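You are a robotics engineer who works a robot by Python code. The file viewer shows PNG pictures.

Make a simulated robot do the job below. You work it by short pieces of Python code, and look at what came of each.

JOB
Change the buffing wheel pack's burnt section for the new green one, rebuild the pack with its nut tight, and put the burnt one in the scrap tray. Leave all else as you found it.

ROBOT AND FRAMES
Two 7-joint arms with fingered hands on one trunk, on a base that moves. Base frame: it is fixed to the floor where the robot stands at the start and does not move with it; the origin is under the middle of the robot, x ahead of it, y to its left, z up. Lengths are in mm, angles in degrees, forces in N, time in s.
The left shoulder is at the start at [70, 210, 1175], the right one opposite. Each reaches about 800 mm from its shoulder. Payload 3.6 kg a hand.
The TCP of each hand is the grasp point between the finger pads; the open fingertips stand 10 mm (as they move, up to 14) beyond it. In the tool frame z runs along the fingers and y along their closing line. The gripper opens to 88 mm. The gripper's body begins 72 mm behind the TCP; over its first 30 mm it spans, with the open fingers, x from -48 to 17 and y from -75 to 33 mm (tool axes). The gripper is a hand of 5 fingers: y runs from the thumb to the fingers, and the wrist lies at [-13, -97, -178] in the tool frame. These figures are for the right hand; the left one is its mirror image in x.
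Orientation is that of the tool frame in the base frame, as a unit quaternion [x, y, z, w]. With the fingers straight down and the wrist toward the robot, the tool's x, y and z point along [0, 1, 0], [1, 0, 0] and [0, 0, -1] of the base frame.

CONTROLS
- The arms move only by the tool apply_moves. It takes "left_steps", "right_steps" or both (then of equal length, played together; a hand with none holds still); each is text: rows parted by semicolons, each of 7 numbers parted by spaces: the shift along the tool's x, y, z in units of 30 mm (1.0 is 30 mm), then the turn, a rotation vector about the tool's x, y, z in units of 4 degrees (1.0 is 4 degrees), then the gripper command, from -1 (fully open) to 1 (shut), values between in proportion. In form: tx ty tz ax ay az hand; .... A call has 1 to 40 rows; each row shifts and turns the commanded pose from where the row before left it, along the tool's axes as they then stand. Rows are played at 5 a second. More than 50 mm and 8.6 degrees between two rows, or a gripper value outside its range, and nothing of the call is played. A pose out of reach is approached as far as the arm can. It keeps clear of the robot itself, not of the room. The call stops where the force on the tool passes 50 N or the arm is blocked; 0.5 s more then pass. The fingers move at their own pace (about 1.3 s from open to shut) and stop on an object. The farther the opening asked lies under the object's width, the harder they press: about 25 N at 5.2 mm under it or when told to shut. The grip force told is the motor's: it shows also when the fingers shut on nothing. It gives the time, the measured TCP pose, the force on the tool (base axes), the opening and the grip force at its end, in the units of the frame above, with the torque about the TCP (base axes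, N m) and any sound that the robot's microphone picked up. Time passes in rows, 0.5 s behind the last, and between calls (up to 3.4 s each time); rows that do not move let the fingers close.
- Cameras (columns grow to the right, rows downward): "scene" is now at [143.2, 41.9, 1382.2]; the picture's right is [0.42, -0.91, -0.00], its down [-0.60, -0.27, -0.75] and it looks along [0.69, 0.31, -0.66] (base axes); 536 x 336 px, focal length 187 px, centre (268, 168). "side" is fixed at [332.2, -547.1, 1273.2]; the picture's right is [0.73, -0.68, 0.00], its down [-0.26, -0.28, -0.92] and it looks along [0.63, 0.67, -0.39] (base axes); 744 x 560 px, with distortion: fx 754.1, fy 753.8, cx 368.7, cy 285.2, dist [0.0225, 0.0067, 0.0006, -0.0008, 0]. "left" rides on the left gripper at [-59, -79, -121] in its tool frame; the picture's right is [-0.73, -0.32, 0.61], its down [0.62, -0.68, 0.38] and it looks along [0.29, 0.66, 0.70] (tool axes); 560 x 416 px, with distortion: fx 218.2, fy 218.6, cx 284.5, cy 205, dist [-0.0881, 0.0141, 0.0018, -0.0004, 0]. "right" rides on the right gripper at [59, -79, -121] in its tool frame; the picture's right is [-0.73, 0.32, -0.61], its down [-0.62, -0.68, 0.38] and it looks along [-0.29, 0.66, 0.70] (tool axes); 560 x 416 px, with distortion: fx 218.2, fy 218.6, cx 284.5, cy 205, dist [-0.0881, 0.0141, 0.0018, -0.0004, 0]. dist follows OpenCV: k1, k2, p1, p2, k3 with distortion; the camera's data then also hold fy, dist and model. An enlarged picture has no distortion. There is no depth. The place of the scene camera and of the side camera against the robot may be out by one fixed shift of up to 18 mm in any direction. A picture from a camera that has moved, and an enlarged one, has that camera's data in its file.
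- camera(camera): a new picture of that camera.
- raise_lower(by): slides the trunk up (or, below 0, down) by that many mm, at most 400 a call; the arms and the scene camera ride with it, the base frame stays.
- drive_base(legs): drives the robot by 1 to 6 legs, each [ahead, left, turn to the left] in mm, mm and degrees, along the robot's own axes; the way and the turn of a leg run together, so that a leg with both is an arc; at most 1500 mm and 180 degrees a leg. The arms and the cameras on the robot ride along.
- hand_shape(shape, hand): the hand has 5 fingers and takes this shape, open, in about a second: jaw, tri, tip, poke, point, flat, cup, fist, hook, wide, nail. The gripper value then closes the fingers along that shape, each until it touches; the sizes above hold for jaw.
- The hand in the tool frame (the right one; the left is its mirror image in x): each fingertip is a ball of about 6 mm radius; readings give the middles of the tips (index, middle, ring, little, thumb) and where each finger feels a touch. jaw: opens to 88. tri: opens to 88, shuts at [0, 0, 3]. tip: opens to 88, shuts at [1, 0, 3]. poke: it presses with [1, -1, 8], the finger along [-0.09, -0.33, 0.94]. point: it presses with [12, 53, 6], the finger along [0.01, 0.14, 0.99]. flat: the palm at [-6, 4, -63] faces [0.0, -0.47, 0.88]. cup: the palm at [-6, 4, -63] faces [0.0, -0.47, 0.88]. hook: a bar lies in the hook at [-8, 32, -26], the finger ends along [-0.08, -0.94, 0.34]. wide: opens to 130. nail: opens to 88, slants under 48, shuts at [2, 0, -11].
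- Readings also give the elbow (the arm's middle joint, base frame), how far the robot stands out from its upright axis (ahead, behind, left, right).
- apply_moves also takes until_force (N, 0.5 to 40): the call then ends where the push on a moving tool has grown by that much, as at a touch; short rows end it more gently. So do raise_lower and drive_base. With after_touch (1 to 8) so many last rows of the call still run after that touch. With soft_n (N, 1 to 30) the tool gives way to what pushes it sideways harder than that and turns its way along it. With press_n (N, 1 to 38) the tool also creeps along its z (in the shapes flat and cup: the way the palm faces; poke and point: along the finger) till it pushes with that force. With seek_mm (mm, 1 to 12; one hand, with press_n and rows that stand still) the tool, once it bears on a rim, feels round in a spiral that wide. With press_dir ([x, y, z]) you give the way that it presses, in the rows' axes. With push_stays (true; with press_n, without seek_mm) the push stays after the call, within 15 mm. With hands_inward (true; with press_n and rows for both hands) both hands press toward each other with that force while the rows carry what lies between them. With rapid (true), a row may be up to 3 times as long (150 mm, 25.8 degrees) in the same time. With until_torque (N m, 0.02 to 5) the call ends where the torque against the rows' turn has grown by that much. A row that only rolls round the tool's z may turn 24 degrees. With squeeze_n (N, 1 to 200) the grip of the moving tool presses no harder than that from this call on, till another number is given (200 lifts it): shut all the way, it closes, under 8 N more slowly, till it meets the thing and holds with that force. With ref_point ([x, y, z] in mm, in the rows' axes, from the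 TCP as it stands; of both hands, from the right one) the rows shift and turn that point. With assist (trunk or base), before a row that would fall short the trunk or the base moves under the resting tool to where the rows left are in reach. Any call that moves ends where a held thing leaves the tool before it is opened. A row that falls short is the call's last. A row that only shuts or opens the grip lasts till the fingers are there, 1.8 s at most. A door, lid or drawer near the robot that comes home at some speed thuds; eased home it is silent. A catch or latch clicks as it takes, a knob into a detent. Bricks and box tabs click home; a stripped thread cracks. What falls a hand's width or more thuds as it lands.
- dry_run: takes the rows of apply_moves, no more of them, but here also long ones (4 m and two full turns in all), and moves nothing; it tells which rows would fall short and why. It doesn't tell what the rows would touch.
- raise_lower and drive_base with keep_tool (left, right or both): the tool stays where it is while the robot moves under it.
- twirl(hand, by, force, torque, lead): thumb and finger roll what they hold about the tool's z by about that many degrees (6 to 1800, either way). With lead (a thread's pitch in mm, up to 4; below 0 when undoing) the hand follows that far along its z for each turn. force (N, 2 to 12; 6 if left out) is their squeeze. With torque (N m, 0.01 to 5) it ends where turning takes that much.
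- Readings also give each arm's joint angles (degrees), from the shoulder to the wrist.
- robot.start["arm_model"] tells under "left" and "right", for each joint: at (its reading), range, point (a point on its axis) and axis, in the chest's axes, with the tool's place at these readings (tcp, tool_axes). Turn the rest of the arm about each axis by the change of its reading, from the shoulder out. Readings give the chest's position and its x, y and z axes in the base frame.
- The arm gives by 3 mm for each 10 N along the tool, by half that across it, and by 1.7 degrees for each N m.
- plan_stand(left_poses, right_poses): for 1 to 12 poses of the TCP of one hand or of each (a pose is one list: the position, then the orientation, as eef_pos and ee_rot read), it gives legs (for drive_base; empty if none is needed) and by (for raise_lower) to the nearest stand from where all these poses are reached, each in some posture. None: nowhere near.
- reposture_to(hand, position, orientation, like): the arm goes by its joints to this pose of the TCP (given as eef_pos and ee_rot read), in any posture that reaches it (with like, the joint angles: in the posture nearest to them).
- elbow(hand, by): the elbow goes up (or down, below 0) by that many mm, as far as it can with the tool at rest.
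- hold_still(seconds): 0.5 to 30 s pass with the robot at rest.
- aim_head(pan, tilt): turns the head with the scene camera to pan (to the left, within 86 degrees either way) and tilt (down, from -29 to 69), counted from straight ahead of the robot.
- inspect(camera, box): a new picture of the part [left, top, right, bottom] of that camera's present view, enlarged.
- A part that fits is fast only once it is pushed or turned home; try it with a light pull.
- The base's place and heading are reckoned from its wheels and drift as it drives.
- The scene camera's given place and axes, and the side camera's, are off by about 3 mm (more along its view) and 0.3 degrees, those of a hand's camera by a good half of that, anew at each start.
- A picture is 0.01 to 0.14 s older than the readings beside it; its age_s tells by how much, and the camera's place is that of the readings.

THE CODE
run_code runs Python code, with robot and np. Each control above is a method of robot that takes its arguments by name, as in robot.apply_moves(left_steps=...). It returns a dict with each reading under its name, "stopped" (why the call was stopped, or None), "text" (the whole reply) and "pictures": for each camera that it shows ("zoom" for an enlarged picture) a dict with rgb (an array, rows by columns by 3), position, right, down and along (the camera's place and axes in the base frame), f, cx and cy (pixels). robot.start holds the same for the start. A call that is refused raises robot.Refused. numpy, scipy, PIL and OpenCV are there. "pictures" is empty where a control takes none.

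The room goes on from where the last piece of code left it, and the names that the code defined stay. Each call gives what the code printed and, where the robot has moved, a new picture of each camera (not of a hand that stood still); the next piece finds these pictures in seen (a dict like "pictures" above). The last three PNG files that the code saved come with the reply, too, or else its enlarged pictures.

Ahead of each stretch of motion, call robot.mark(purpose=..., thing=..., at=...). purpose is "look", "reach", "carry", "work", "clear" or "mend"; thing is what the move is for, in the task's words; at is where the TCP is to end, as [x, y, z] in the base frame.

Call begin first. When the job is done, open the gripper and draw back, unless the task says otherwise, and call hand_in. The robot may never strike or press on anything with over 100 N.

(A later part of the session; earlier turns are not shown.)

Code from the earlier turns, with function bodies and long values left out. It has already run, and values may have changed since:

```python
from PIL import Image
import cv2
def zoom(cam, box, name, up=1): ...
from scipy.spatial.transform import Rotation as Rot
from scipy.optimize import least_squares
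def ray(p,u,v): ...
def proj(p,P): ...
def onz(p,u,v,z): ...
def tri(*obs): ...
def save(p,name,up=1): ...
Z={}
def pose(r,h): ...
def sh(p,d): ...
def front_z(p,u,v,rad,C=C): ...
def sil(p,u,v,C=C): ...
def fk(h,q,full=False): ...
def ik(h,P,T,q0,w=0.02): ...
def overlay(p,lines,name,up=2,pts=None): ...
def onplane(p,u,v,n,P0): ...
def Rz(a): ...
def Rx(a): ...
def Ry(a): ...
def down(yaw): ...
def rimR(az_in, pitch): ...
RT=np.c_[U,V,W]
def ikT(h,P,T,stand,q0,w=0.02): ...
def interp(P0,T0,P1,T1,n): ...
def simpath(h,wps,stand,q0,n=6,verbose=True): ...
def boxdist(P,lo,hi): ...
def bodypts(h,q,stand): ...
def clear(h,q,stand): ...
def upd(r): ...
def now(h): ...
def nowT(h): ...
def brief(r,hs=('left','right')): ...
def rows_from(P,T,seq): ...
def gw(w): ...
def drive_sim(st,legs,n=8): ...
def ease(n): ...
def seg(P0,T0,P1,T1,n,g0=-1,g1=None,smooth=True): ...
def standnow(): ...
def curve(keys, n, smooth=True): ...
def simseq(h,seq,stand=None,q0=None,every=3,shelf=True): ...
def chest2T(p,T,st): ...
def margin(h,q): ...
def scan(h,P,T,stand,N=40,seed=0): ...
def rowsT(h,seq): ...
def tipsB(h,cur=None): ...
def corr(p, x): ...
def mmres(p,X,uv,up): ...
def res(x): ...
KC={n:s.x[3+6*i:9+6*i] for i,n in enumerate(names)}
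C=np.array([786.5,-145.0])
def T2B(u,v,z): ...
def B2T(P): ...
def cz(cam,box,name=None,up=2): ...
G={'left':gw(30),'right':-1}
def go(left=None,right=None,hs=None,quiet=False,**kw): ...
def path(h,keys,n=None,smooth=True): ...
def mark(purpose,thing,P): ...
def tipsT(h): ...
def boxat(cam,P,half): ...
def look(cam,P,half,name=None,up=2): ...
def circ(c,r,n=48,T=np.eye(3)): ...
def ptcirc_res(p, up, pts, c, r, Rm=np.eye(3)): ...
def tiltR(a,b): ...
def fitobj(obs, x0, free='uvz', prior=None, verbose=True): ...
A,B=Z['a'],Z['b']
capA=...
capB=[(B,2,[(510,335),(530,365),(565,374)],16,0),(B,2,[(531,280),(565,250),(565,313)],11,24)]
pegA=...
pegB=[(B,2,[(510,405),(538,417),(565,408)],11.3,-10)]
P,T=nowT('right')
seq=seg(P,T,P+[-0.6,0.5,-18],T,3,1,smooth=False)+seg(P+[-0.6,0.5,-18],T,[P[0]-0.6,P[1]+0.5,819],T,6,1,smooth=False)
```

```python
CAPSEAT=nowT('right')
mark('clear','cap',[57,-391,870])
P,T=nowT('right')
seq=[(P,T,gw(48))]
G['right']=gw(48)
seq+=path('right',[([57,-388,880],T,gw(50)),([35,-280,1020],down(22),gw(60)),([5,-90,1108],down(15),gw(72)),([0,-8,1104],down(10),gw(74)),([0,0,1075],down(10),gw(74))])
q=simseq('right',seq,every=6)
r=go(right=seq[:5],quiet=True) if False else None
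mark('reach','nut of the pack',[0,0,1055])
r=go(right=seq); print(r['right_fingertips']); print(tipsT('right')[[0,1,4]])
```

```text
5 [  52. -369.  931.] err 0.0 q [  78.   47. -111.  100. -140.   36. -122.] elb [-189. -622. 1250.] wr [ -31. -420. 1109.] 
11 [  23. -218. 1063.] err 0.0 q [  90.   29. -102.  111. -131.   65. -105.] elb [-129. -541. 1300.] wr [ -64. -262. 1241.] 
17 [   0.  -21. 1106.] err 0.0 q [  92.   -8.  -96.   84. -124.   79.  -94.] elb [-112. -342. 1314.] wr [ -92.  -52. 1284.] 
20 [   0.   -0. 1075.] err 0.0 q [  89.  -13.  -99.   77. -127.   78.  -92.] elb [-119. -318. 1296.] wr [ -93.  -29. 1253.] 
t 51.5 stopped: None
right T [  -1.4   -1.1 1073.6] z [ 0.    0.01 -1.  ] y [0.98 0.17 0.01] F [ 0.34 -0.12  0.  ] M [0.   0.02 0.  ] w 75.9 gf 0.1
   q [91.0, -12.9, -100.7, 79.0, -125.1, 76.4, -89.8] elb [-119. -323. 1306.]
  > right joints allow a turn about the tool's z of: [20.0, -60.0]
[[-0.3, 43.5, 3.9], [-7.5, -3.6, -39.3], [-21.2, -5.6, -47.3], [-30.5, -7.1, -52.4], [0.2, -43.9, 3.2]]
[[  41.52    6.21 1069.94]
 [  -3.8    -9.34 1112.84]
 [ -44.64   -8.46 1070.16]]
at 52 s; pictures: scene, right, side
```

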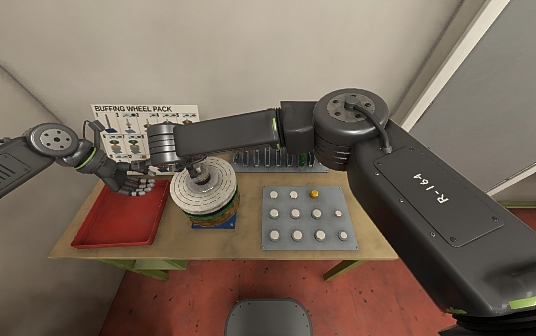

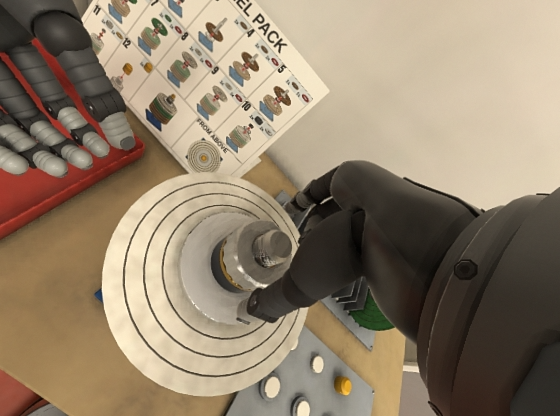

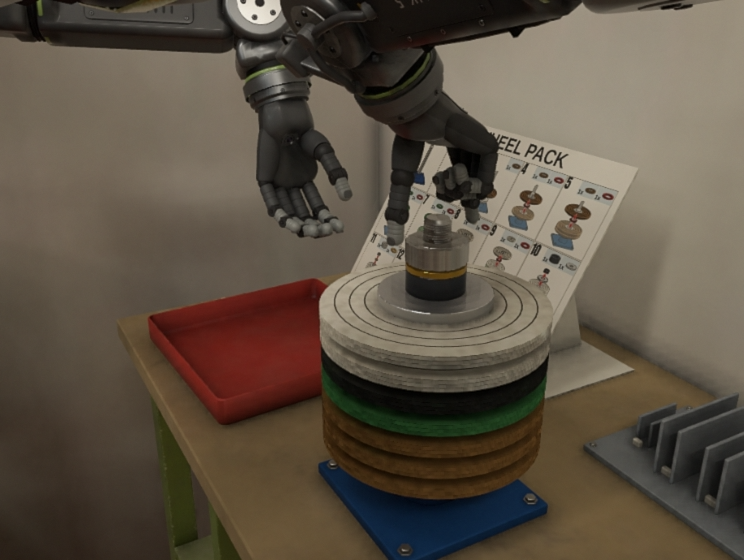

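```python
seq=path('right',[([0.5,0,1055.5],down(10),gw(70))],n=4)
seq+=[(seq[-1][0],seq[-1][1],1.0)]
r=go(right=seq,squeeze_n=200); print(r['right_fingertips']); print(tipsT('right')[[0,1,4]])
Z['n0']=cz('side',[385,200,490,310],'a.png',1.2)
mark('work','undo the nut',[0,0,1056])
P,T=nowT('right')
r=go(right=seg(P,T,P,Rz(12)@T,4,1,smooth=False),until_torque=0.9); print(r['right_fingertips'])
Z['n1']=cz('side',[385,200,490,310],'b.png',1.2)
```

```text
t 55.1 stopped: None
right T [   0.2    0.5 1056.7] z [ 0.   -0.01 -1.  ] y [0.99 0.17 0.  ] F [ 1.77 -0.49  2.4 ] M [-0.    0.05 -0.07] w 41.0 gf 25.3
   q [88.7, -13.5, -101.1, 77.3, -126.9, 76.2, -90.5] elb [-121. -319. 1293.]
  > right_touch: [[0.3, 26.4, 3.1], -, -, -, [-0.4, -27.3, 3.0]]
  > right joints allow a turn about the tool's z of: [20.0, -60.0]
[[0.2, 28.8, 3.1], [-7.9, -2.2, -49.2], [-21.0, -5.0, -54.4], [-31.2, -5.0, -58.7], [-0.7, -30.3, 2.6]]
[[  28.54    5.56 1053.6 ]
 [  -0.68   -7.43 1105.94]
 [ -29.54   -5.42 1054.1 ]]
t 56.5 stopped: None
right T [   0.2   -1.6 1057.6] z [-0.   -0.01 -1.  ] y [ 0.93  0.36 -0.  ] F [ 2.99 -3.38  2.8 ] M [-0.02  0.04 -0.38] w 40.6 gf 25.3
   q [86.6, -9.7, -98.5, 80.0, -128.6, 71.2, -101.9] elb [-116. -332. 1280.]
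  > right_touch: [[-0.9, 25.9, 2.9], -, -, -, [4.4, -27.3, 2.5]]
  > right joints allow a turn about the tool's z of: [30.0, -50.0]
[[-1.9, 28.7, 2.4], [-7.9, -2.2, -49.2], [-21.3, -4.4, -55.0], [-31.2, -5.0, -58.7], [4.8, -30.3, 2.6]]
at 57 s; pictures: scene, right, side, a.png, b.png
```

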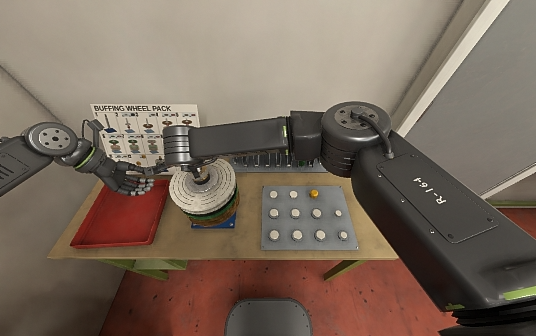

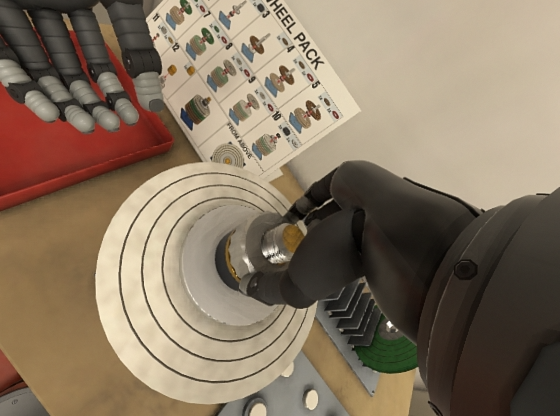

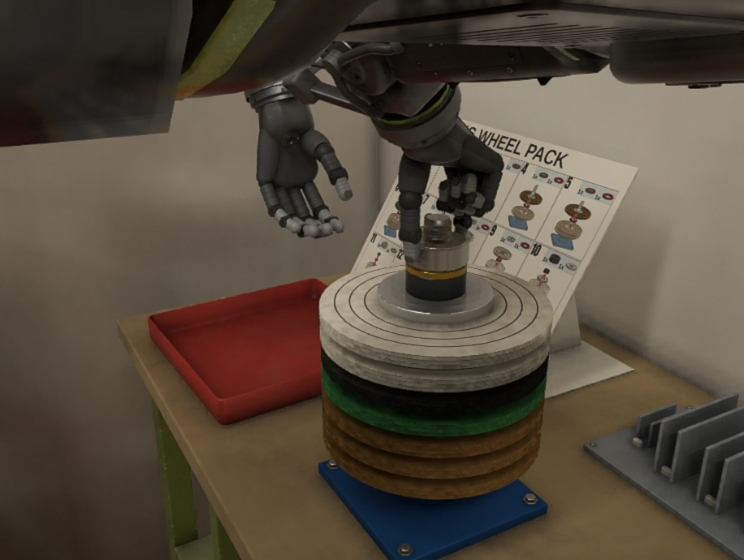

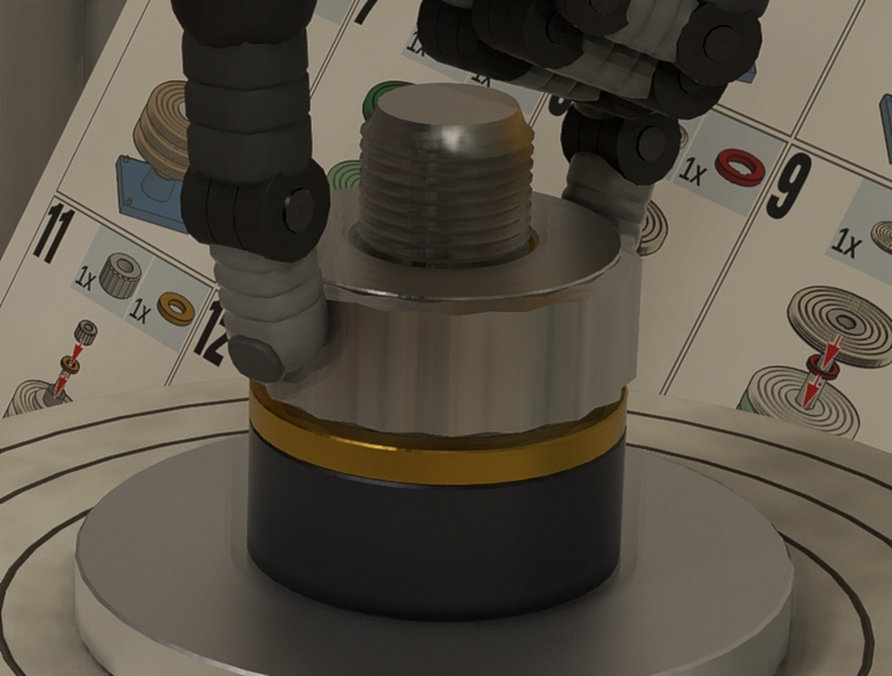

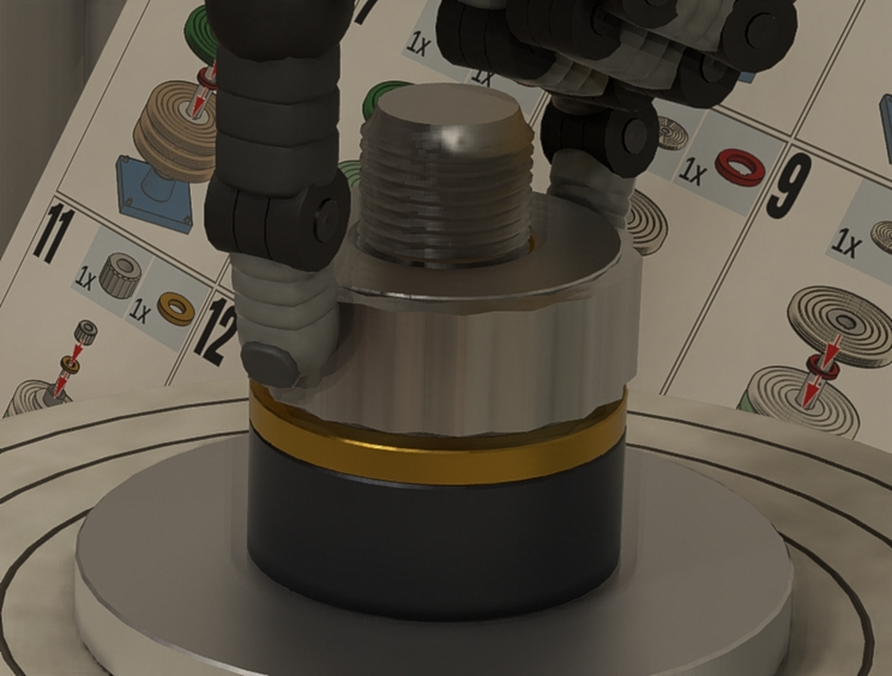

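```python
P,T=nowT('right')
r=go(right=seg(P,T,P+[0,1,0],Rz(28)@T,8,1,smooth=False),until_torque=0.9); print(r['right_fingertips'])
Z['n2']=cz('side',[385,200,490,310],'b.png',1.2)
```

```text
t 58.8 stopped: None
right T [   0.2    2.4 1056.9] z [ 0.  0. -1.] y [0.65 0.76 0.  ] F [-1.77  0.49  0.  ] M [ 0.04 -0.01 -0.01] w 39.6 gf 25.1
   q [81.7, -3.4, -92.1, 81.0, -122.5, 57.8, -137.1] elb [-111. -372. 1255.]
  > right_touch: [[-0.3, 25.3, 3.2], -, -, -, [-4.1, -28.1, 2.6]]
  > right joints allow a turn about the tool's z of: [60.0, -20.0]
[[-0.8, 28.1, 2.5], [-7.9, -2.2, -49.2], [-21.3, -4.4, -55.0], [-31.2, -5.0, -58.7], [-3.6, -30.9, 1.8]]
at 59 s; pictures: scene, right, side, b.png
```

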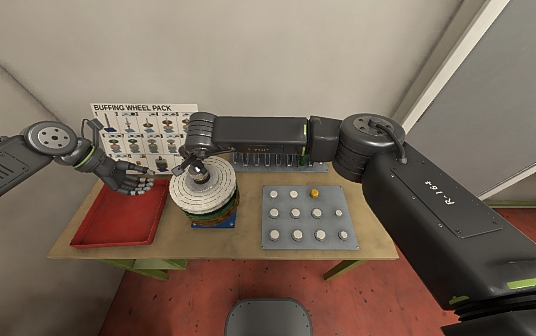

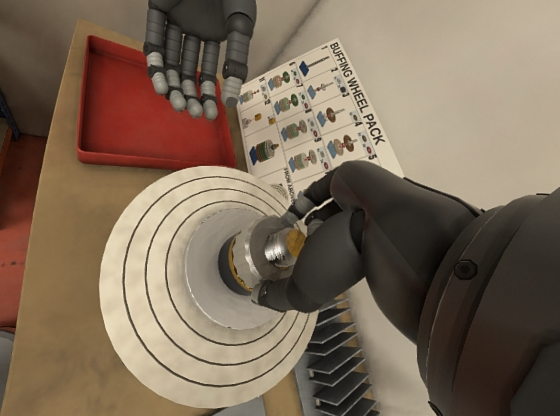

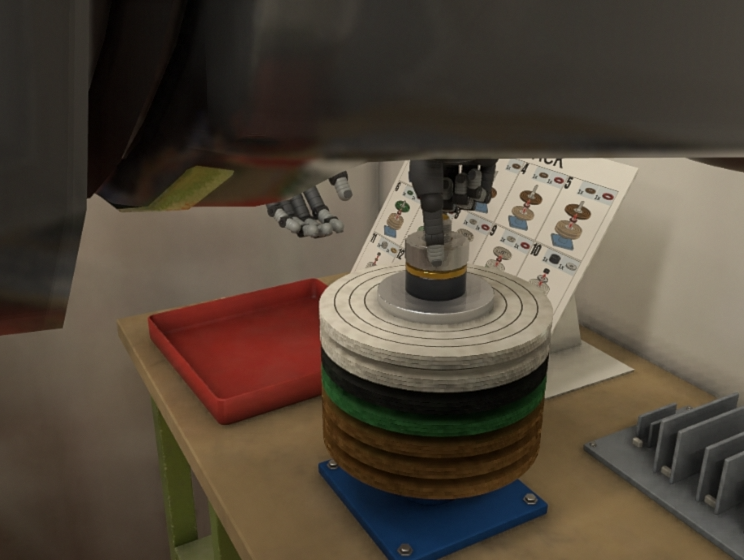

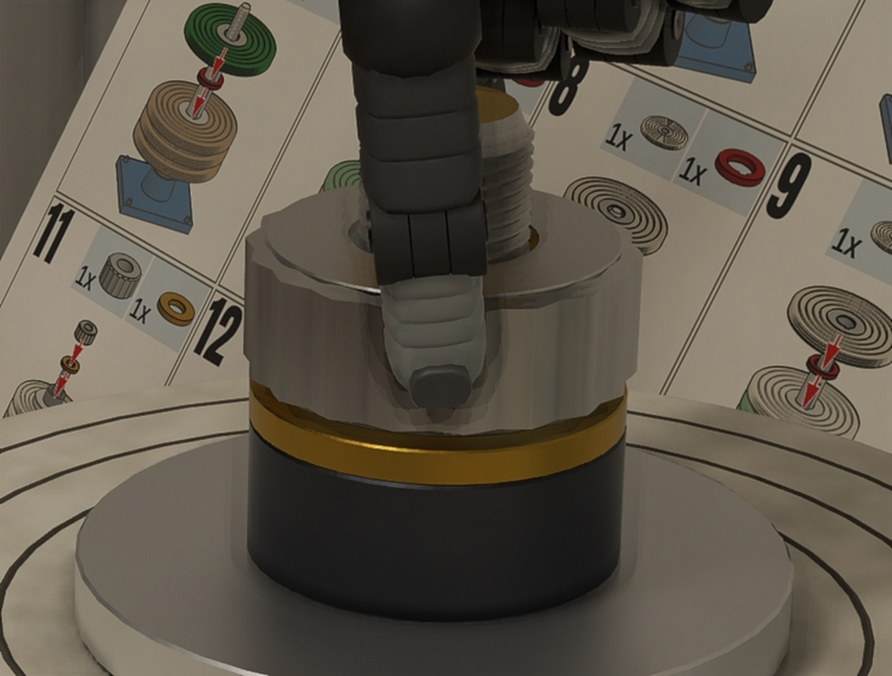

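```python
r=upd(robot.twirl(hand='right',by=-720,lead=-2,force=6)); brief(r,['right']); print(r['right_fingertips'])
Z['n3']=cz('side',[385,200,490,310],'b.png',1.2)
```

```text
t 126.0 stopped: None
right T [  -0.1    1.2 1061.6] z [ 0.02  0.   -1.  ] y [0.65 0.76 0.01] F [0.42 0.82 0.1 ] M [-0.02  0.   -0.01] w 62.4 gf 0.0
   q [83.7, -3.2, -94.7, 82.0, -122.3, 56.0, -134.4] elb [-109. -372. 1267.]
  > fingers rolled: -220.0
  > strokes: 7
[[0.2, 36.5, 2.8], [-6.9, -2.7, -40.2], [-21.1, -5.7, -46.8], [-31.1, -7.4, -52.9], [0.4, -37.3, 3.3]]
at 126 s; pictures: scene, right, side, b.png
```

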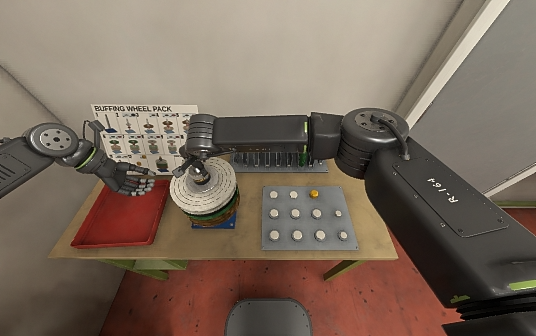

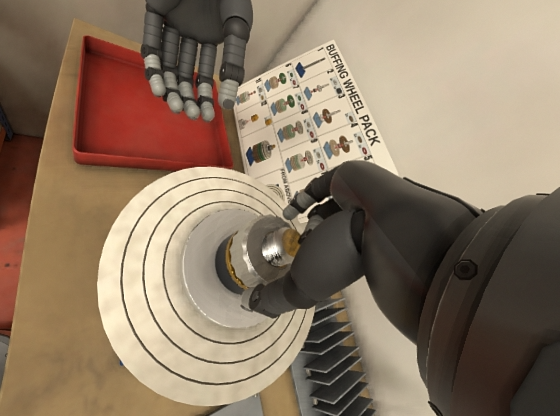

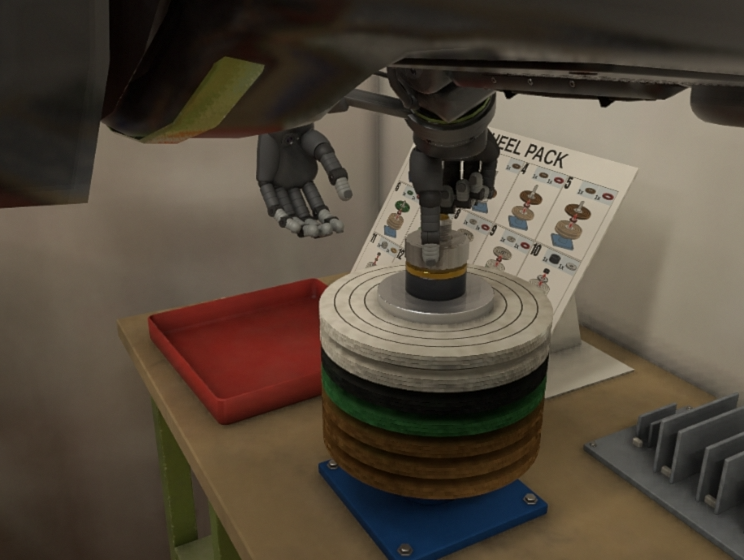

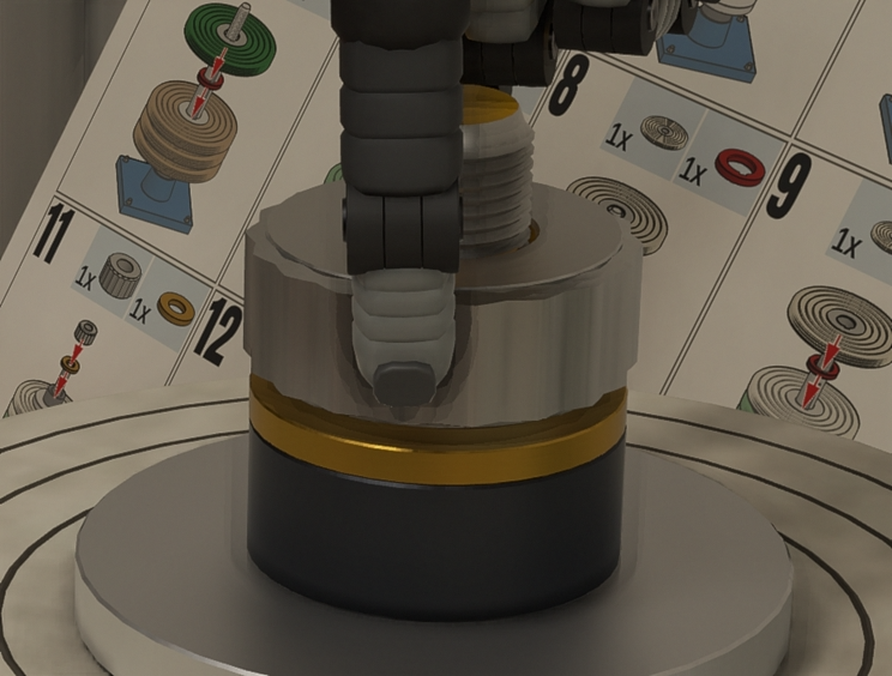

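```python
import time
AX=np.array([0.3,0.0])
THUMB=np.array([0,-50.2,1.3])
def orbit(T,a0,turns,n,z0,dz,rad,sign=1,g=-1):
    out=[]
    for i in range(1,n+1):
        a=np.radians(a0+sign*360*turns*i/n)
        tip=np.r_[AX+rad*np.array([np.cos(a),np.sin(a)]),z0+dz*i/n]
        out.append((tip-T@THUMB,T,g))
    return out
for yaw in (49,35):
    T=down(yaw); q=simseq('right',orbit(T,yaw+180,1,8,1056,0,32),every=1)
```

```text
0 [  35.    6. 1057.] err 0.0 q [  82.   -6.  -93.   70. -117.   53. -144.] elb [-112. -351. 1263.] wr [ -19.  -75. 1235.] 
1 [  57.   17. 1057.] err 0.0 q [  82.  -11.  -92.   60. -113.   52. -151.] elb [-118. -330. 1261.] wr [   3.  -64. 1235.] 
2 [  65.   40. 1057.] err 0.0 q [  81.  -17.  -91.   49. -111.   51. -157.] elb [-130. -296. 1260.] wr [  11.  -41. 1235.] 
3 [  54.   62. 1057.] err 0.0 q [  81.  -22.  -91.   45. -111.   51. -157.] elb [-140. -275. 1261.] wr [   0.  -19. 1235.] 
4 [  31.   70. 1057.] err 0.0 q [  81.  -21.  -93.   51. -114.   52. -150.] elb [-137. -280. 1262.] wr [ -23.  -12. 1235.] 
5 [   9.   59. 1057.] err 0.0 q [  82.  -16.  -94.   63. -118.   54. -142.] elb [-127. -302. 1263.] wr [ -45.  -22. 1235.] 
6 [   1.   36. 1057.] err 0.0 q [  82.  -11.  -94.   72. -120.   55. -138.] elb [-118. -330. 1264.] wr [ -53.  -46. 1235.] 
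7 [  12.   14. 1057.] err 0.0 q [  83.   -7.  -94.   74. -119.   55. -139.] elb [-112. -350. 1264.] wr [ -42.  -68. 1235.] 
0 [  36.   -3. 1057.] err 0.0 q [  83.   -7.  -95.   73. -125.   60. -125.] elb [-112. -350. 1266.] wr [ -36.  -69. 1235.] 
1 [  60.    3. 1057.] err 0.0 q [  83.   -9.  -94.   65. -122.   58. -131.] elb [-116. -335. 1265.] wr [ -12.  -63. 1235.] 
2 [  73.   23. 1057.] err 0.0 q [  82.  -15.  -93.   54. -120.   56. -136.] elb [-126. -305. 1264.] wr [   1.  -43. 1235.] 
3 [  68.   47. 1057.] err 0.0 q [  82.  -21.  -93.   47. -119.   55. -138.] elb [-138. -277. 1264.] wr [  -4.  -19. 1235.] 
4 [  47.   60. 1057.] err 0.0 q [  82.  -22.  -94.   50. -121.   57. -134.] elb [-141. -273. 1264.] wr [ -25.   -6. 1235.] 
5 [  23.   55. 1057.] err 0.0 q [  82.  -18.  -95.   60. -124.   60. -127.] elb [-132. -290. 1265.] wr [ -49.  -11. 1235.] 
6 [  10.   34. 1057.] err 0.0 q [  83.  -13.  -95.   70. -126.   62. -122.] elb [-121. -316. 1266.] wr [ -62.  -32. 1235.] 
7 [  15.   10. 1057.] err 0.0 q [  83.   -8.  -95.   75. -126.   62. -121.] elb [-114. -341. 1267.] wr [ -57.  -55. 1235.]
at 126 s; pictures: none, as the robot has not moved
```

```python
mark('work','spin the nut up the thread',[31,36,1060])
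P,T=nowT('right'); T=down(49)
a0=229
start=np.r_[AX+32.5*np.array([np.cos(np.radians(a0)),np.sin(np.radians(a0))]),1055.5]-T@THUMB
P0,T0=nowT('right')
seq=[(P0,T0,-1)]+seg(P0,T0,start,T,3,-1,smooth=False)+orbit(T,a0,2,36,1055.5,4,32.5)
r=go(right=seq); print(r['right_fingertips']); print(tipsT('right')[4])
Z['n4']=cz('side',[385,200,490,310],'b.png',1.2)
Z['l']=look('left',[0,0,1055],55,'a.png',1.5)
```

```text
t 139.6 stopped: None
right T [  13.2   12.  1059. ] z [ 0. -0. -1.] y [0.66 0.76 0.  ] F [ 0.48 -0.29 -1.1 ] M [-0.01 -0.01  0.  ] w 77.6 gf 0.1
   q [83.3, -6.3, -93.6, 75.4, -119.7, 55.7, -138.4] elb [-111. -355. 1265.]
  > right_touch: [-, -, -, -, [-0.4, -44.7, -0.6]]
  > right joints allow a turn about the tool's z of: [50.0, -20.0]
[[-0.2, 49.1, 1.9], [-6.9, -2.7, -40.2], [-20.6, -6.6, -46.0], [-30.4, -6.6, -51.4], [-1.2, -50.4, 1.0]]
[ -18.92  -26.84 1057.91]
at 141 s; pictures: scene, right, side, b.png, a.png
```

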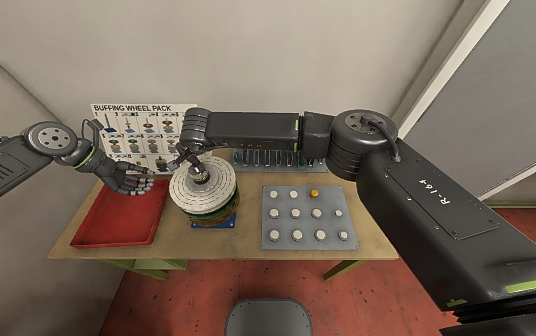

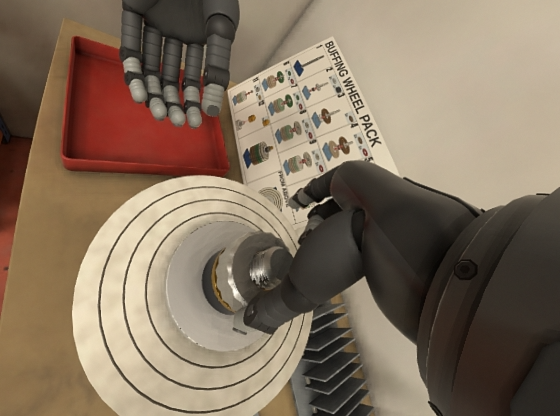

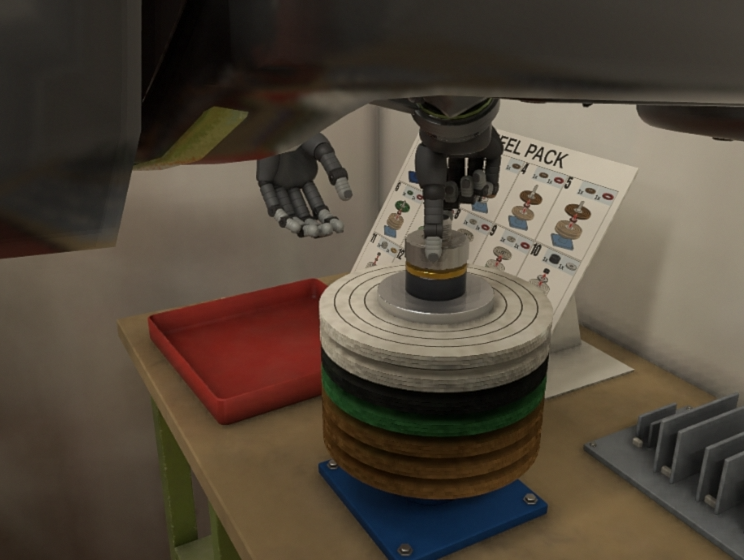

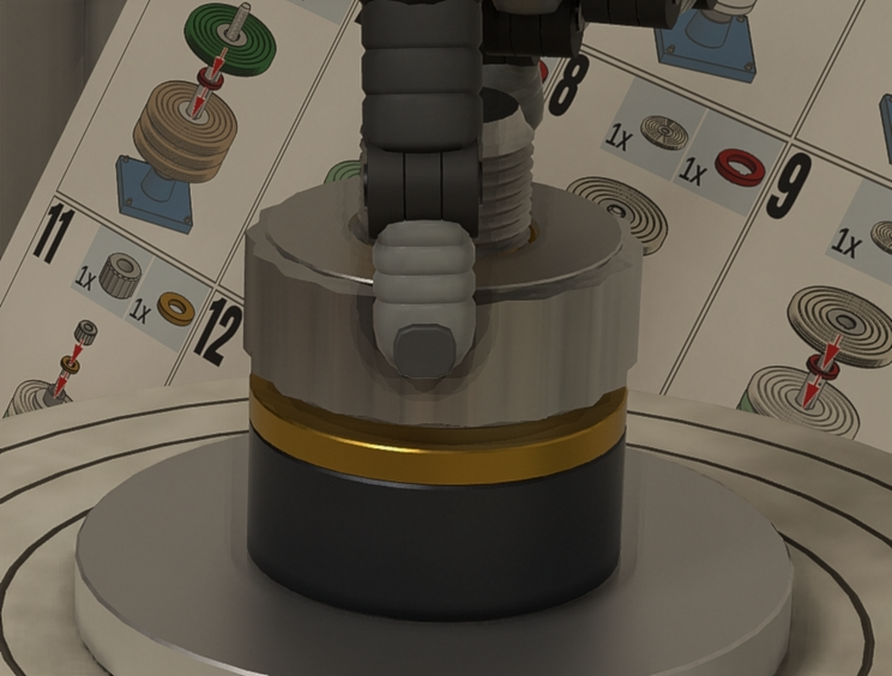

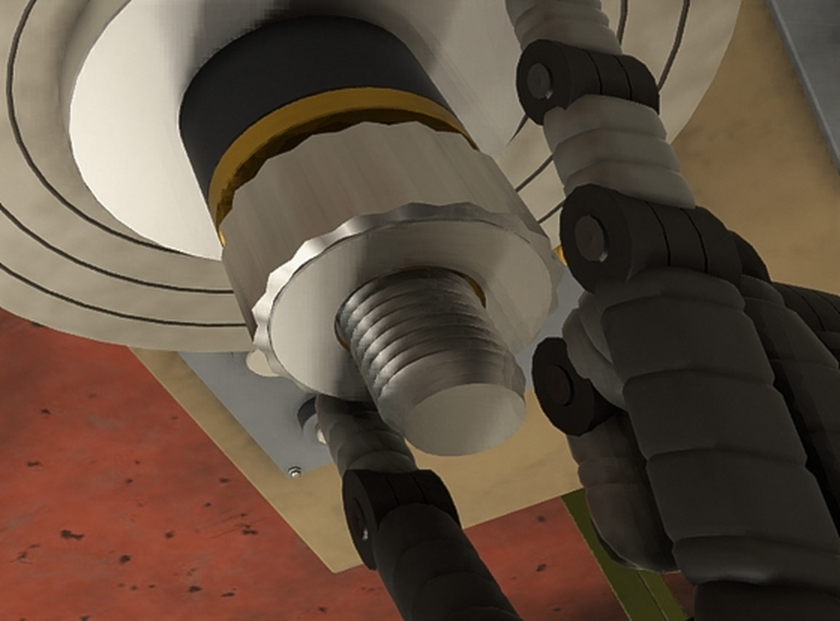

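```python
T=down(49); P0,T0=nowT('right')
def tcp_at(a,rad,z): return np.r_[AX+rad*np.array([np.cos(np.radians(a)),np.sin(np.radians(a))]),z]-T@THUMB
seq=seg(P0,T0,tcp_at(229,29,1055),T,2,-1,smooth=False)+orbit(T,229,1,18,1055,2,29)
r=go(right=seq); print(r['right_fingertips']); print(tipsT('right')[4])
Z['n5']=cz('side',[385,200,490,310],'b.png',1.2)
```

```text
t 147.1 stopped: None
right T [  11.3   15.5 1059. ] z [-0. -0. -1.] y [ 0.66  0.75 -0.  ] F [-3.58 -2.63  0.4 ] M [-0.   -0.02 -0.02] w 77.8 gf 0.2
   q [82.3, -7.1, -93.5, 74.1, -120.0, 55.4, -138.9] elb [-113. -348. 1264.]
  > right_touch: [-, -, -, -, [-0.4, -45.8, -3.1]]
  > right joints allow a turn about the tool's z of: [50.0, -20.0]
[[-0.2, 49.1, 1.9], [-6.9, -2.7, -40.2], [-20.6, -6.6, -46.0], [-30.4, -6.6, -51.4], [-1.5, -52.4, -0.4]]
[ -22.01  -24.91 1059.59]
at 147 s; pictures: scene, side, b.png
```

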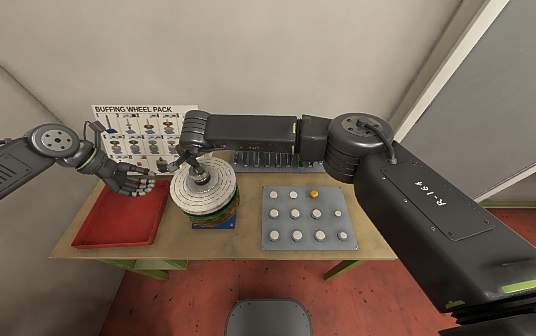

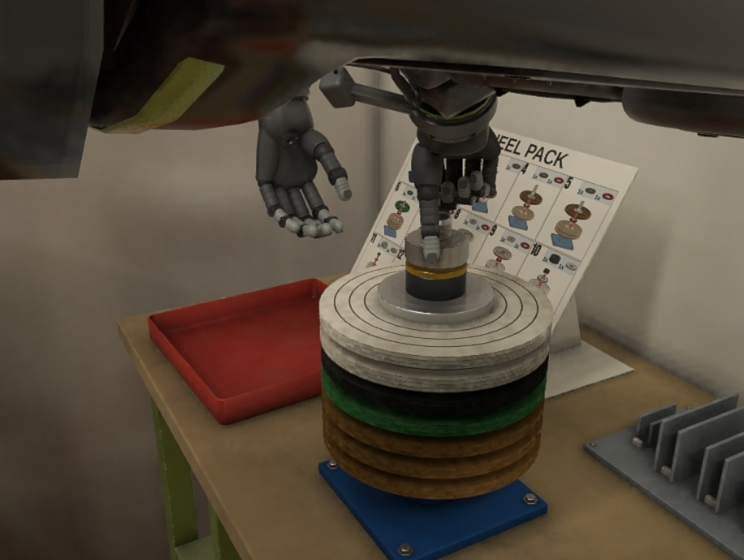

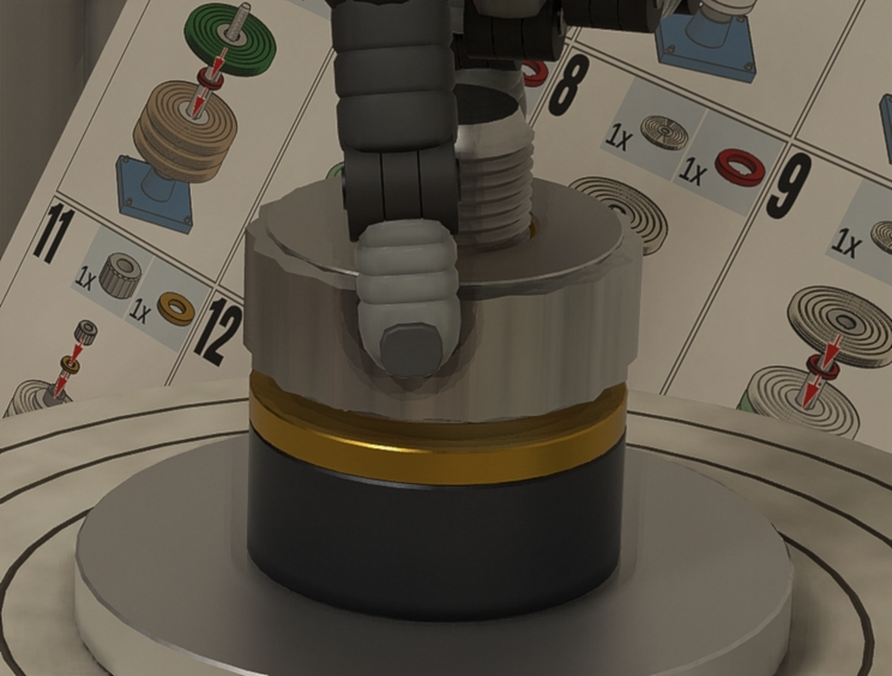

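```python
def nutz(p,ref=None):
    # height of the nut's top front edge from the right part of the zoomed side picture: shift against a reference
    g=lambda q: cv2.GaussianBlur(cv2.cvtColor(q['rgb'],cv2.COLOR_RGB2GRAY).astype(np.float32),(0,0),1)
    a=g(Z['n0'])[190:380,410:525]; b=g(p)
    a=cv2.Sobel(a,cv2.CV_32F,0,1); b=cv2.Sobel(b,cv2.CV_32F,0,1)
    a=np.abs(a[25:70]); b=np.abs(b[:300,410:525])
    m=cv2.matchTemplate(b,a,cv2.TM_CCOEFF_NORMED)[:,0]; i=m.argmax()
    return round((215-i)/(p['f']/637*0.94),2), round(float(m[i]),2)
print([nutz(Z[k]) for k in ('n0','n2','n3','n4','n5')])
T=down(49); P0,T0=nowT('right')
seq=seg(P0,T0,tcp_at(229,25.5,1055),T,2,-1,smooth=False)+orbit(T,229,1,18,1055,2,25.5)
r=go(right=seq); print(r['right_fingertips']); print(tipsT('right')[4])
Z['n6']=cz('side',[385,200,490,310],'b.png',1.2); print(nutz(Z['n6']))
```

```text
[(np.float64(0.0), 1.0), (np.float64(0.18), 0.64), (np.float64(1.4), 0.6), (np.float64(1.4), 0.66), (np.float64(2.1), 0.7)]
t 153.8 stopped: None
right T [  17.7   16.6 1059. ] z [ 0.  0. -1.] y [0.66 0.75 0.  ] F [ -6.66 -10.18   0.8 ] M [ 0.02 -0.04  0.  ] w 78.1 gf 0.0
   q [83.1, -7.9, -94.8, 72.2, -118.8, 53.8, -139.1] elb [-114. -345. 1266.]
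  > right_touch: [-, -, -, -, [-6.6, -49.0, -5.5]]
  > right joints allow a turn about the tool's z of: [50.0, -20.0]
[[-0.2, 49.1, 1.9], [-6.9, -2.7, -40.2], [-20.6, -6.6, -46.0], [-30.4, -6.6, -51.4], [-7.7, -54.7, -1.0]]
[ -12.73  -29.55 1059.86]
(np.float64(4.03), 0.63)
at 154 s; pictures: scene, right, side, b.png
```

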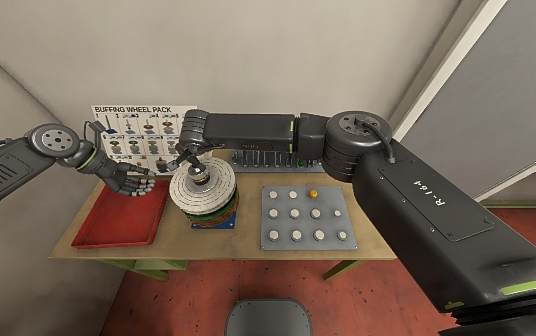

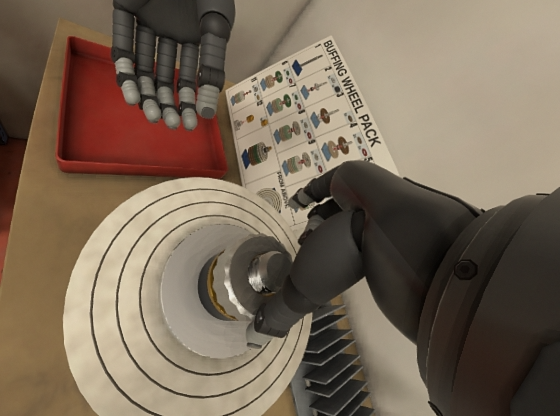

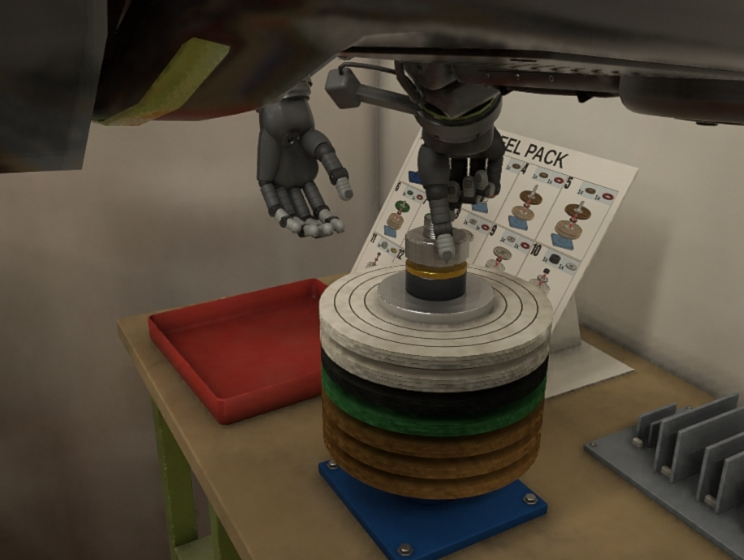

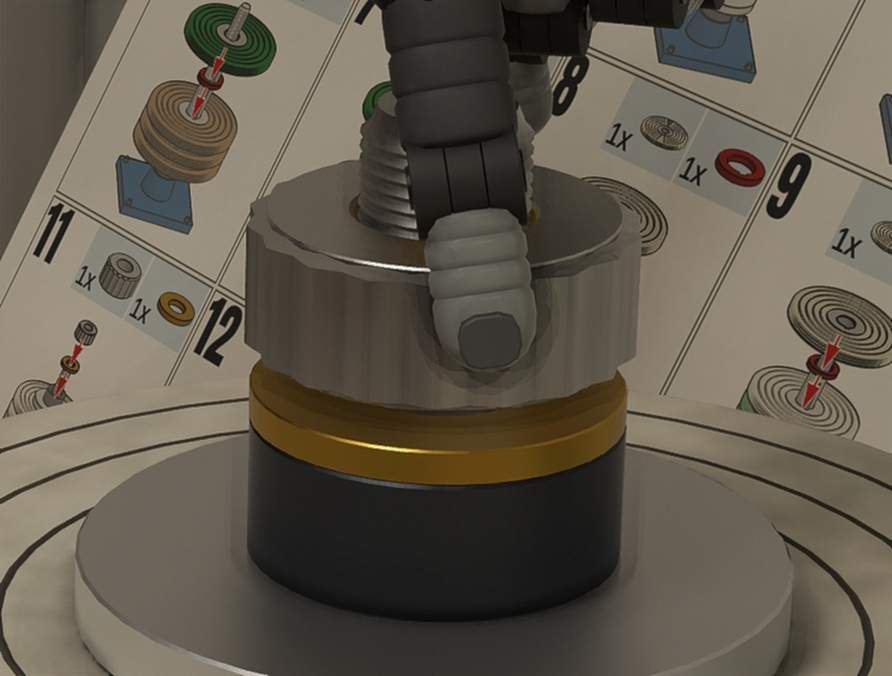

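```python
CMD={}
def goc(h,seq,**kw):
    # rows from the last commanded pose, for chained calls
    P,T=CMD[h]; r=upd(robot.apply_moves(**{h+'_steps':rows_from(P,T,seq)},**kw)); CMD[h]=(np.array(seq[-1][0]),seq[-1][1]); G[h]=seq[-1][2]; return r
T=down(49); CMD['right']=(tcp_at(229,25.5,1057),T)
rise=4.0
for k in range(2):
    r=goc('right',orbit(T,229,2,36,1053+rise,4,26)); brief(r,['right']); print(tipsT('right')[4])
    if r['stopped']: break
    rise+=4
    Z['n7']=cz('side',[385,200,490,310],'b.png',1.2); print(rise,nutz(Z['n7']))
```

```text
t 162.1 stopped: None
right T [  14.6   19.5 1060.8] z [ 0.    0.01 -1.  ] y [0.66 0.75 0.01] F [-8.2  -0.98  0.  ] M [ 0.07 -0.06 -0.16] w 75.4 gf 0.0
   q [81.8, -7.7, -92.7, 72.8, -120.5, 55.5, -139.6] elb [-117. -346. 1264.]
  > right_touch: [-, -, -, -, [9.6, -47.3, -6.1]]
  > right joints allow a turn about the tool's z of: [50.0, -20.0]
[ -27.95  -13.66 1060.78]
8.0 (np.float64(7.01), 0.61)
t 170.6 stopped: None
right T [  15.8   16.3 1066.7] z [ 0.  0. -1.] y [0.66 0.75 0.  ] F [-2.62 -5.69  0.5 ] M [-0.03  0.01  0.01] w 75.4 gf 0.1
   q [83.4, -7.5, -93.8, 73.0, -118.8, 54.8, -139.3] elb [-112. -350. 1270.]
  > right_touch: [-, -, -, -, [-3.3, -47.9, -3.8]]
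  > right joints allow a turn about the tool's z of: [50.0, -20.0]
[ -14.53  -26.27 1067.37]
12.0 (np.float64(11.74), 0.56)
at 171 s; pictures: scene, right, side, b.png
```

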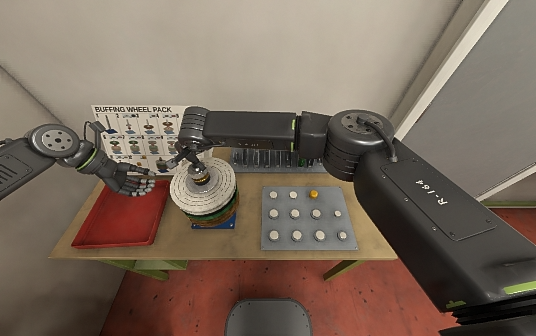

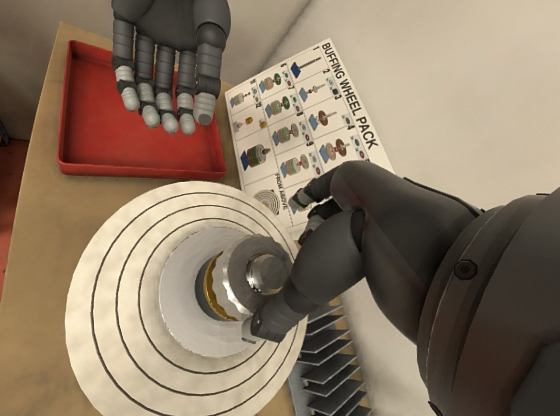

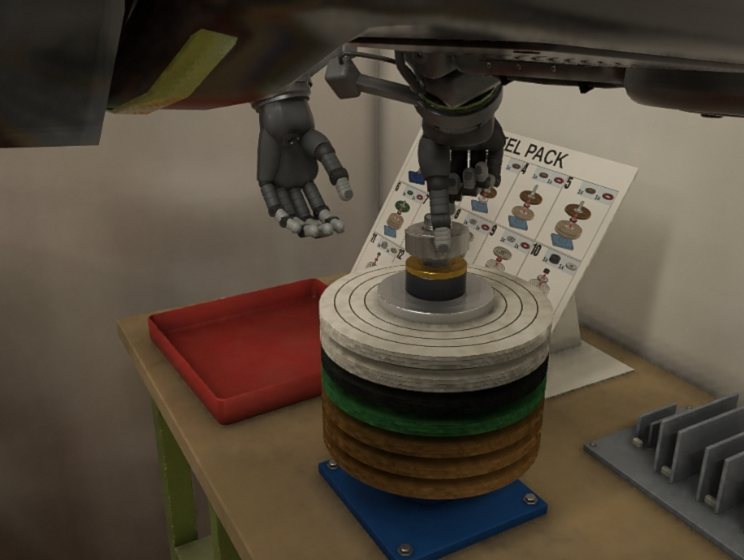

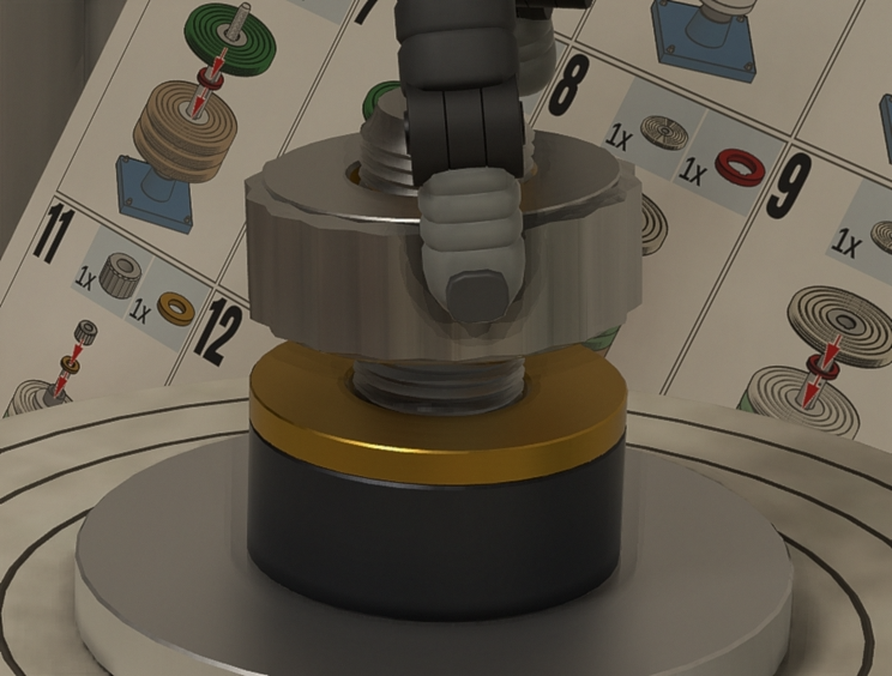

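```python
a=Z['n6']['rgb']; b=Z['n7']['rgb']
Image.fromarray(np.hstack([a[100:420,180:560],b[100:420,180:560]])).resize((1520,640),Image.LANCZOS).save('b.png')
Z['l']=look('left',[0,0,1060],45,'a.png',2)
Z['r']=look('right',[0,0,1060],45,'c.png',2)
```

```text
at 174 s; pictures: b.png, a.png, c.png
```

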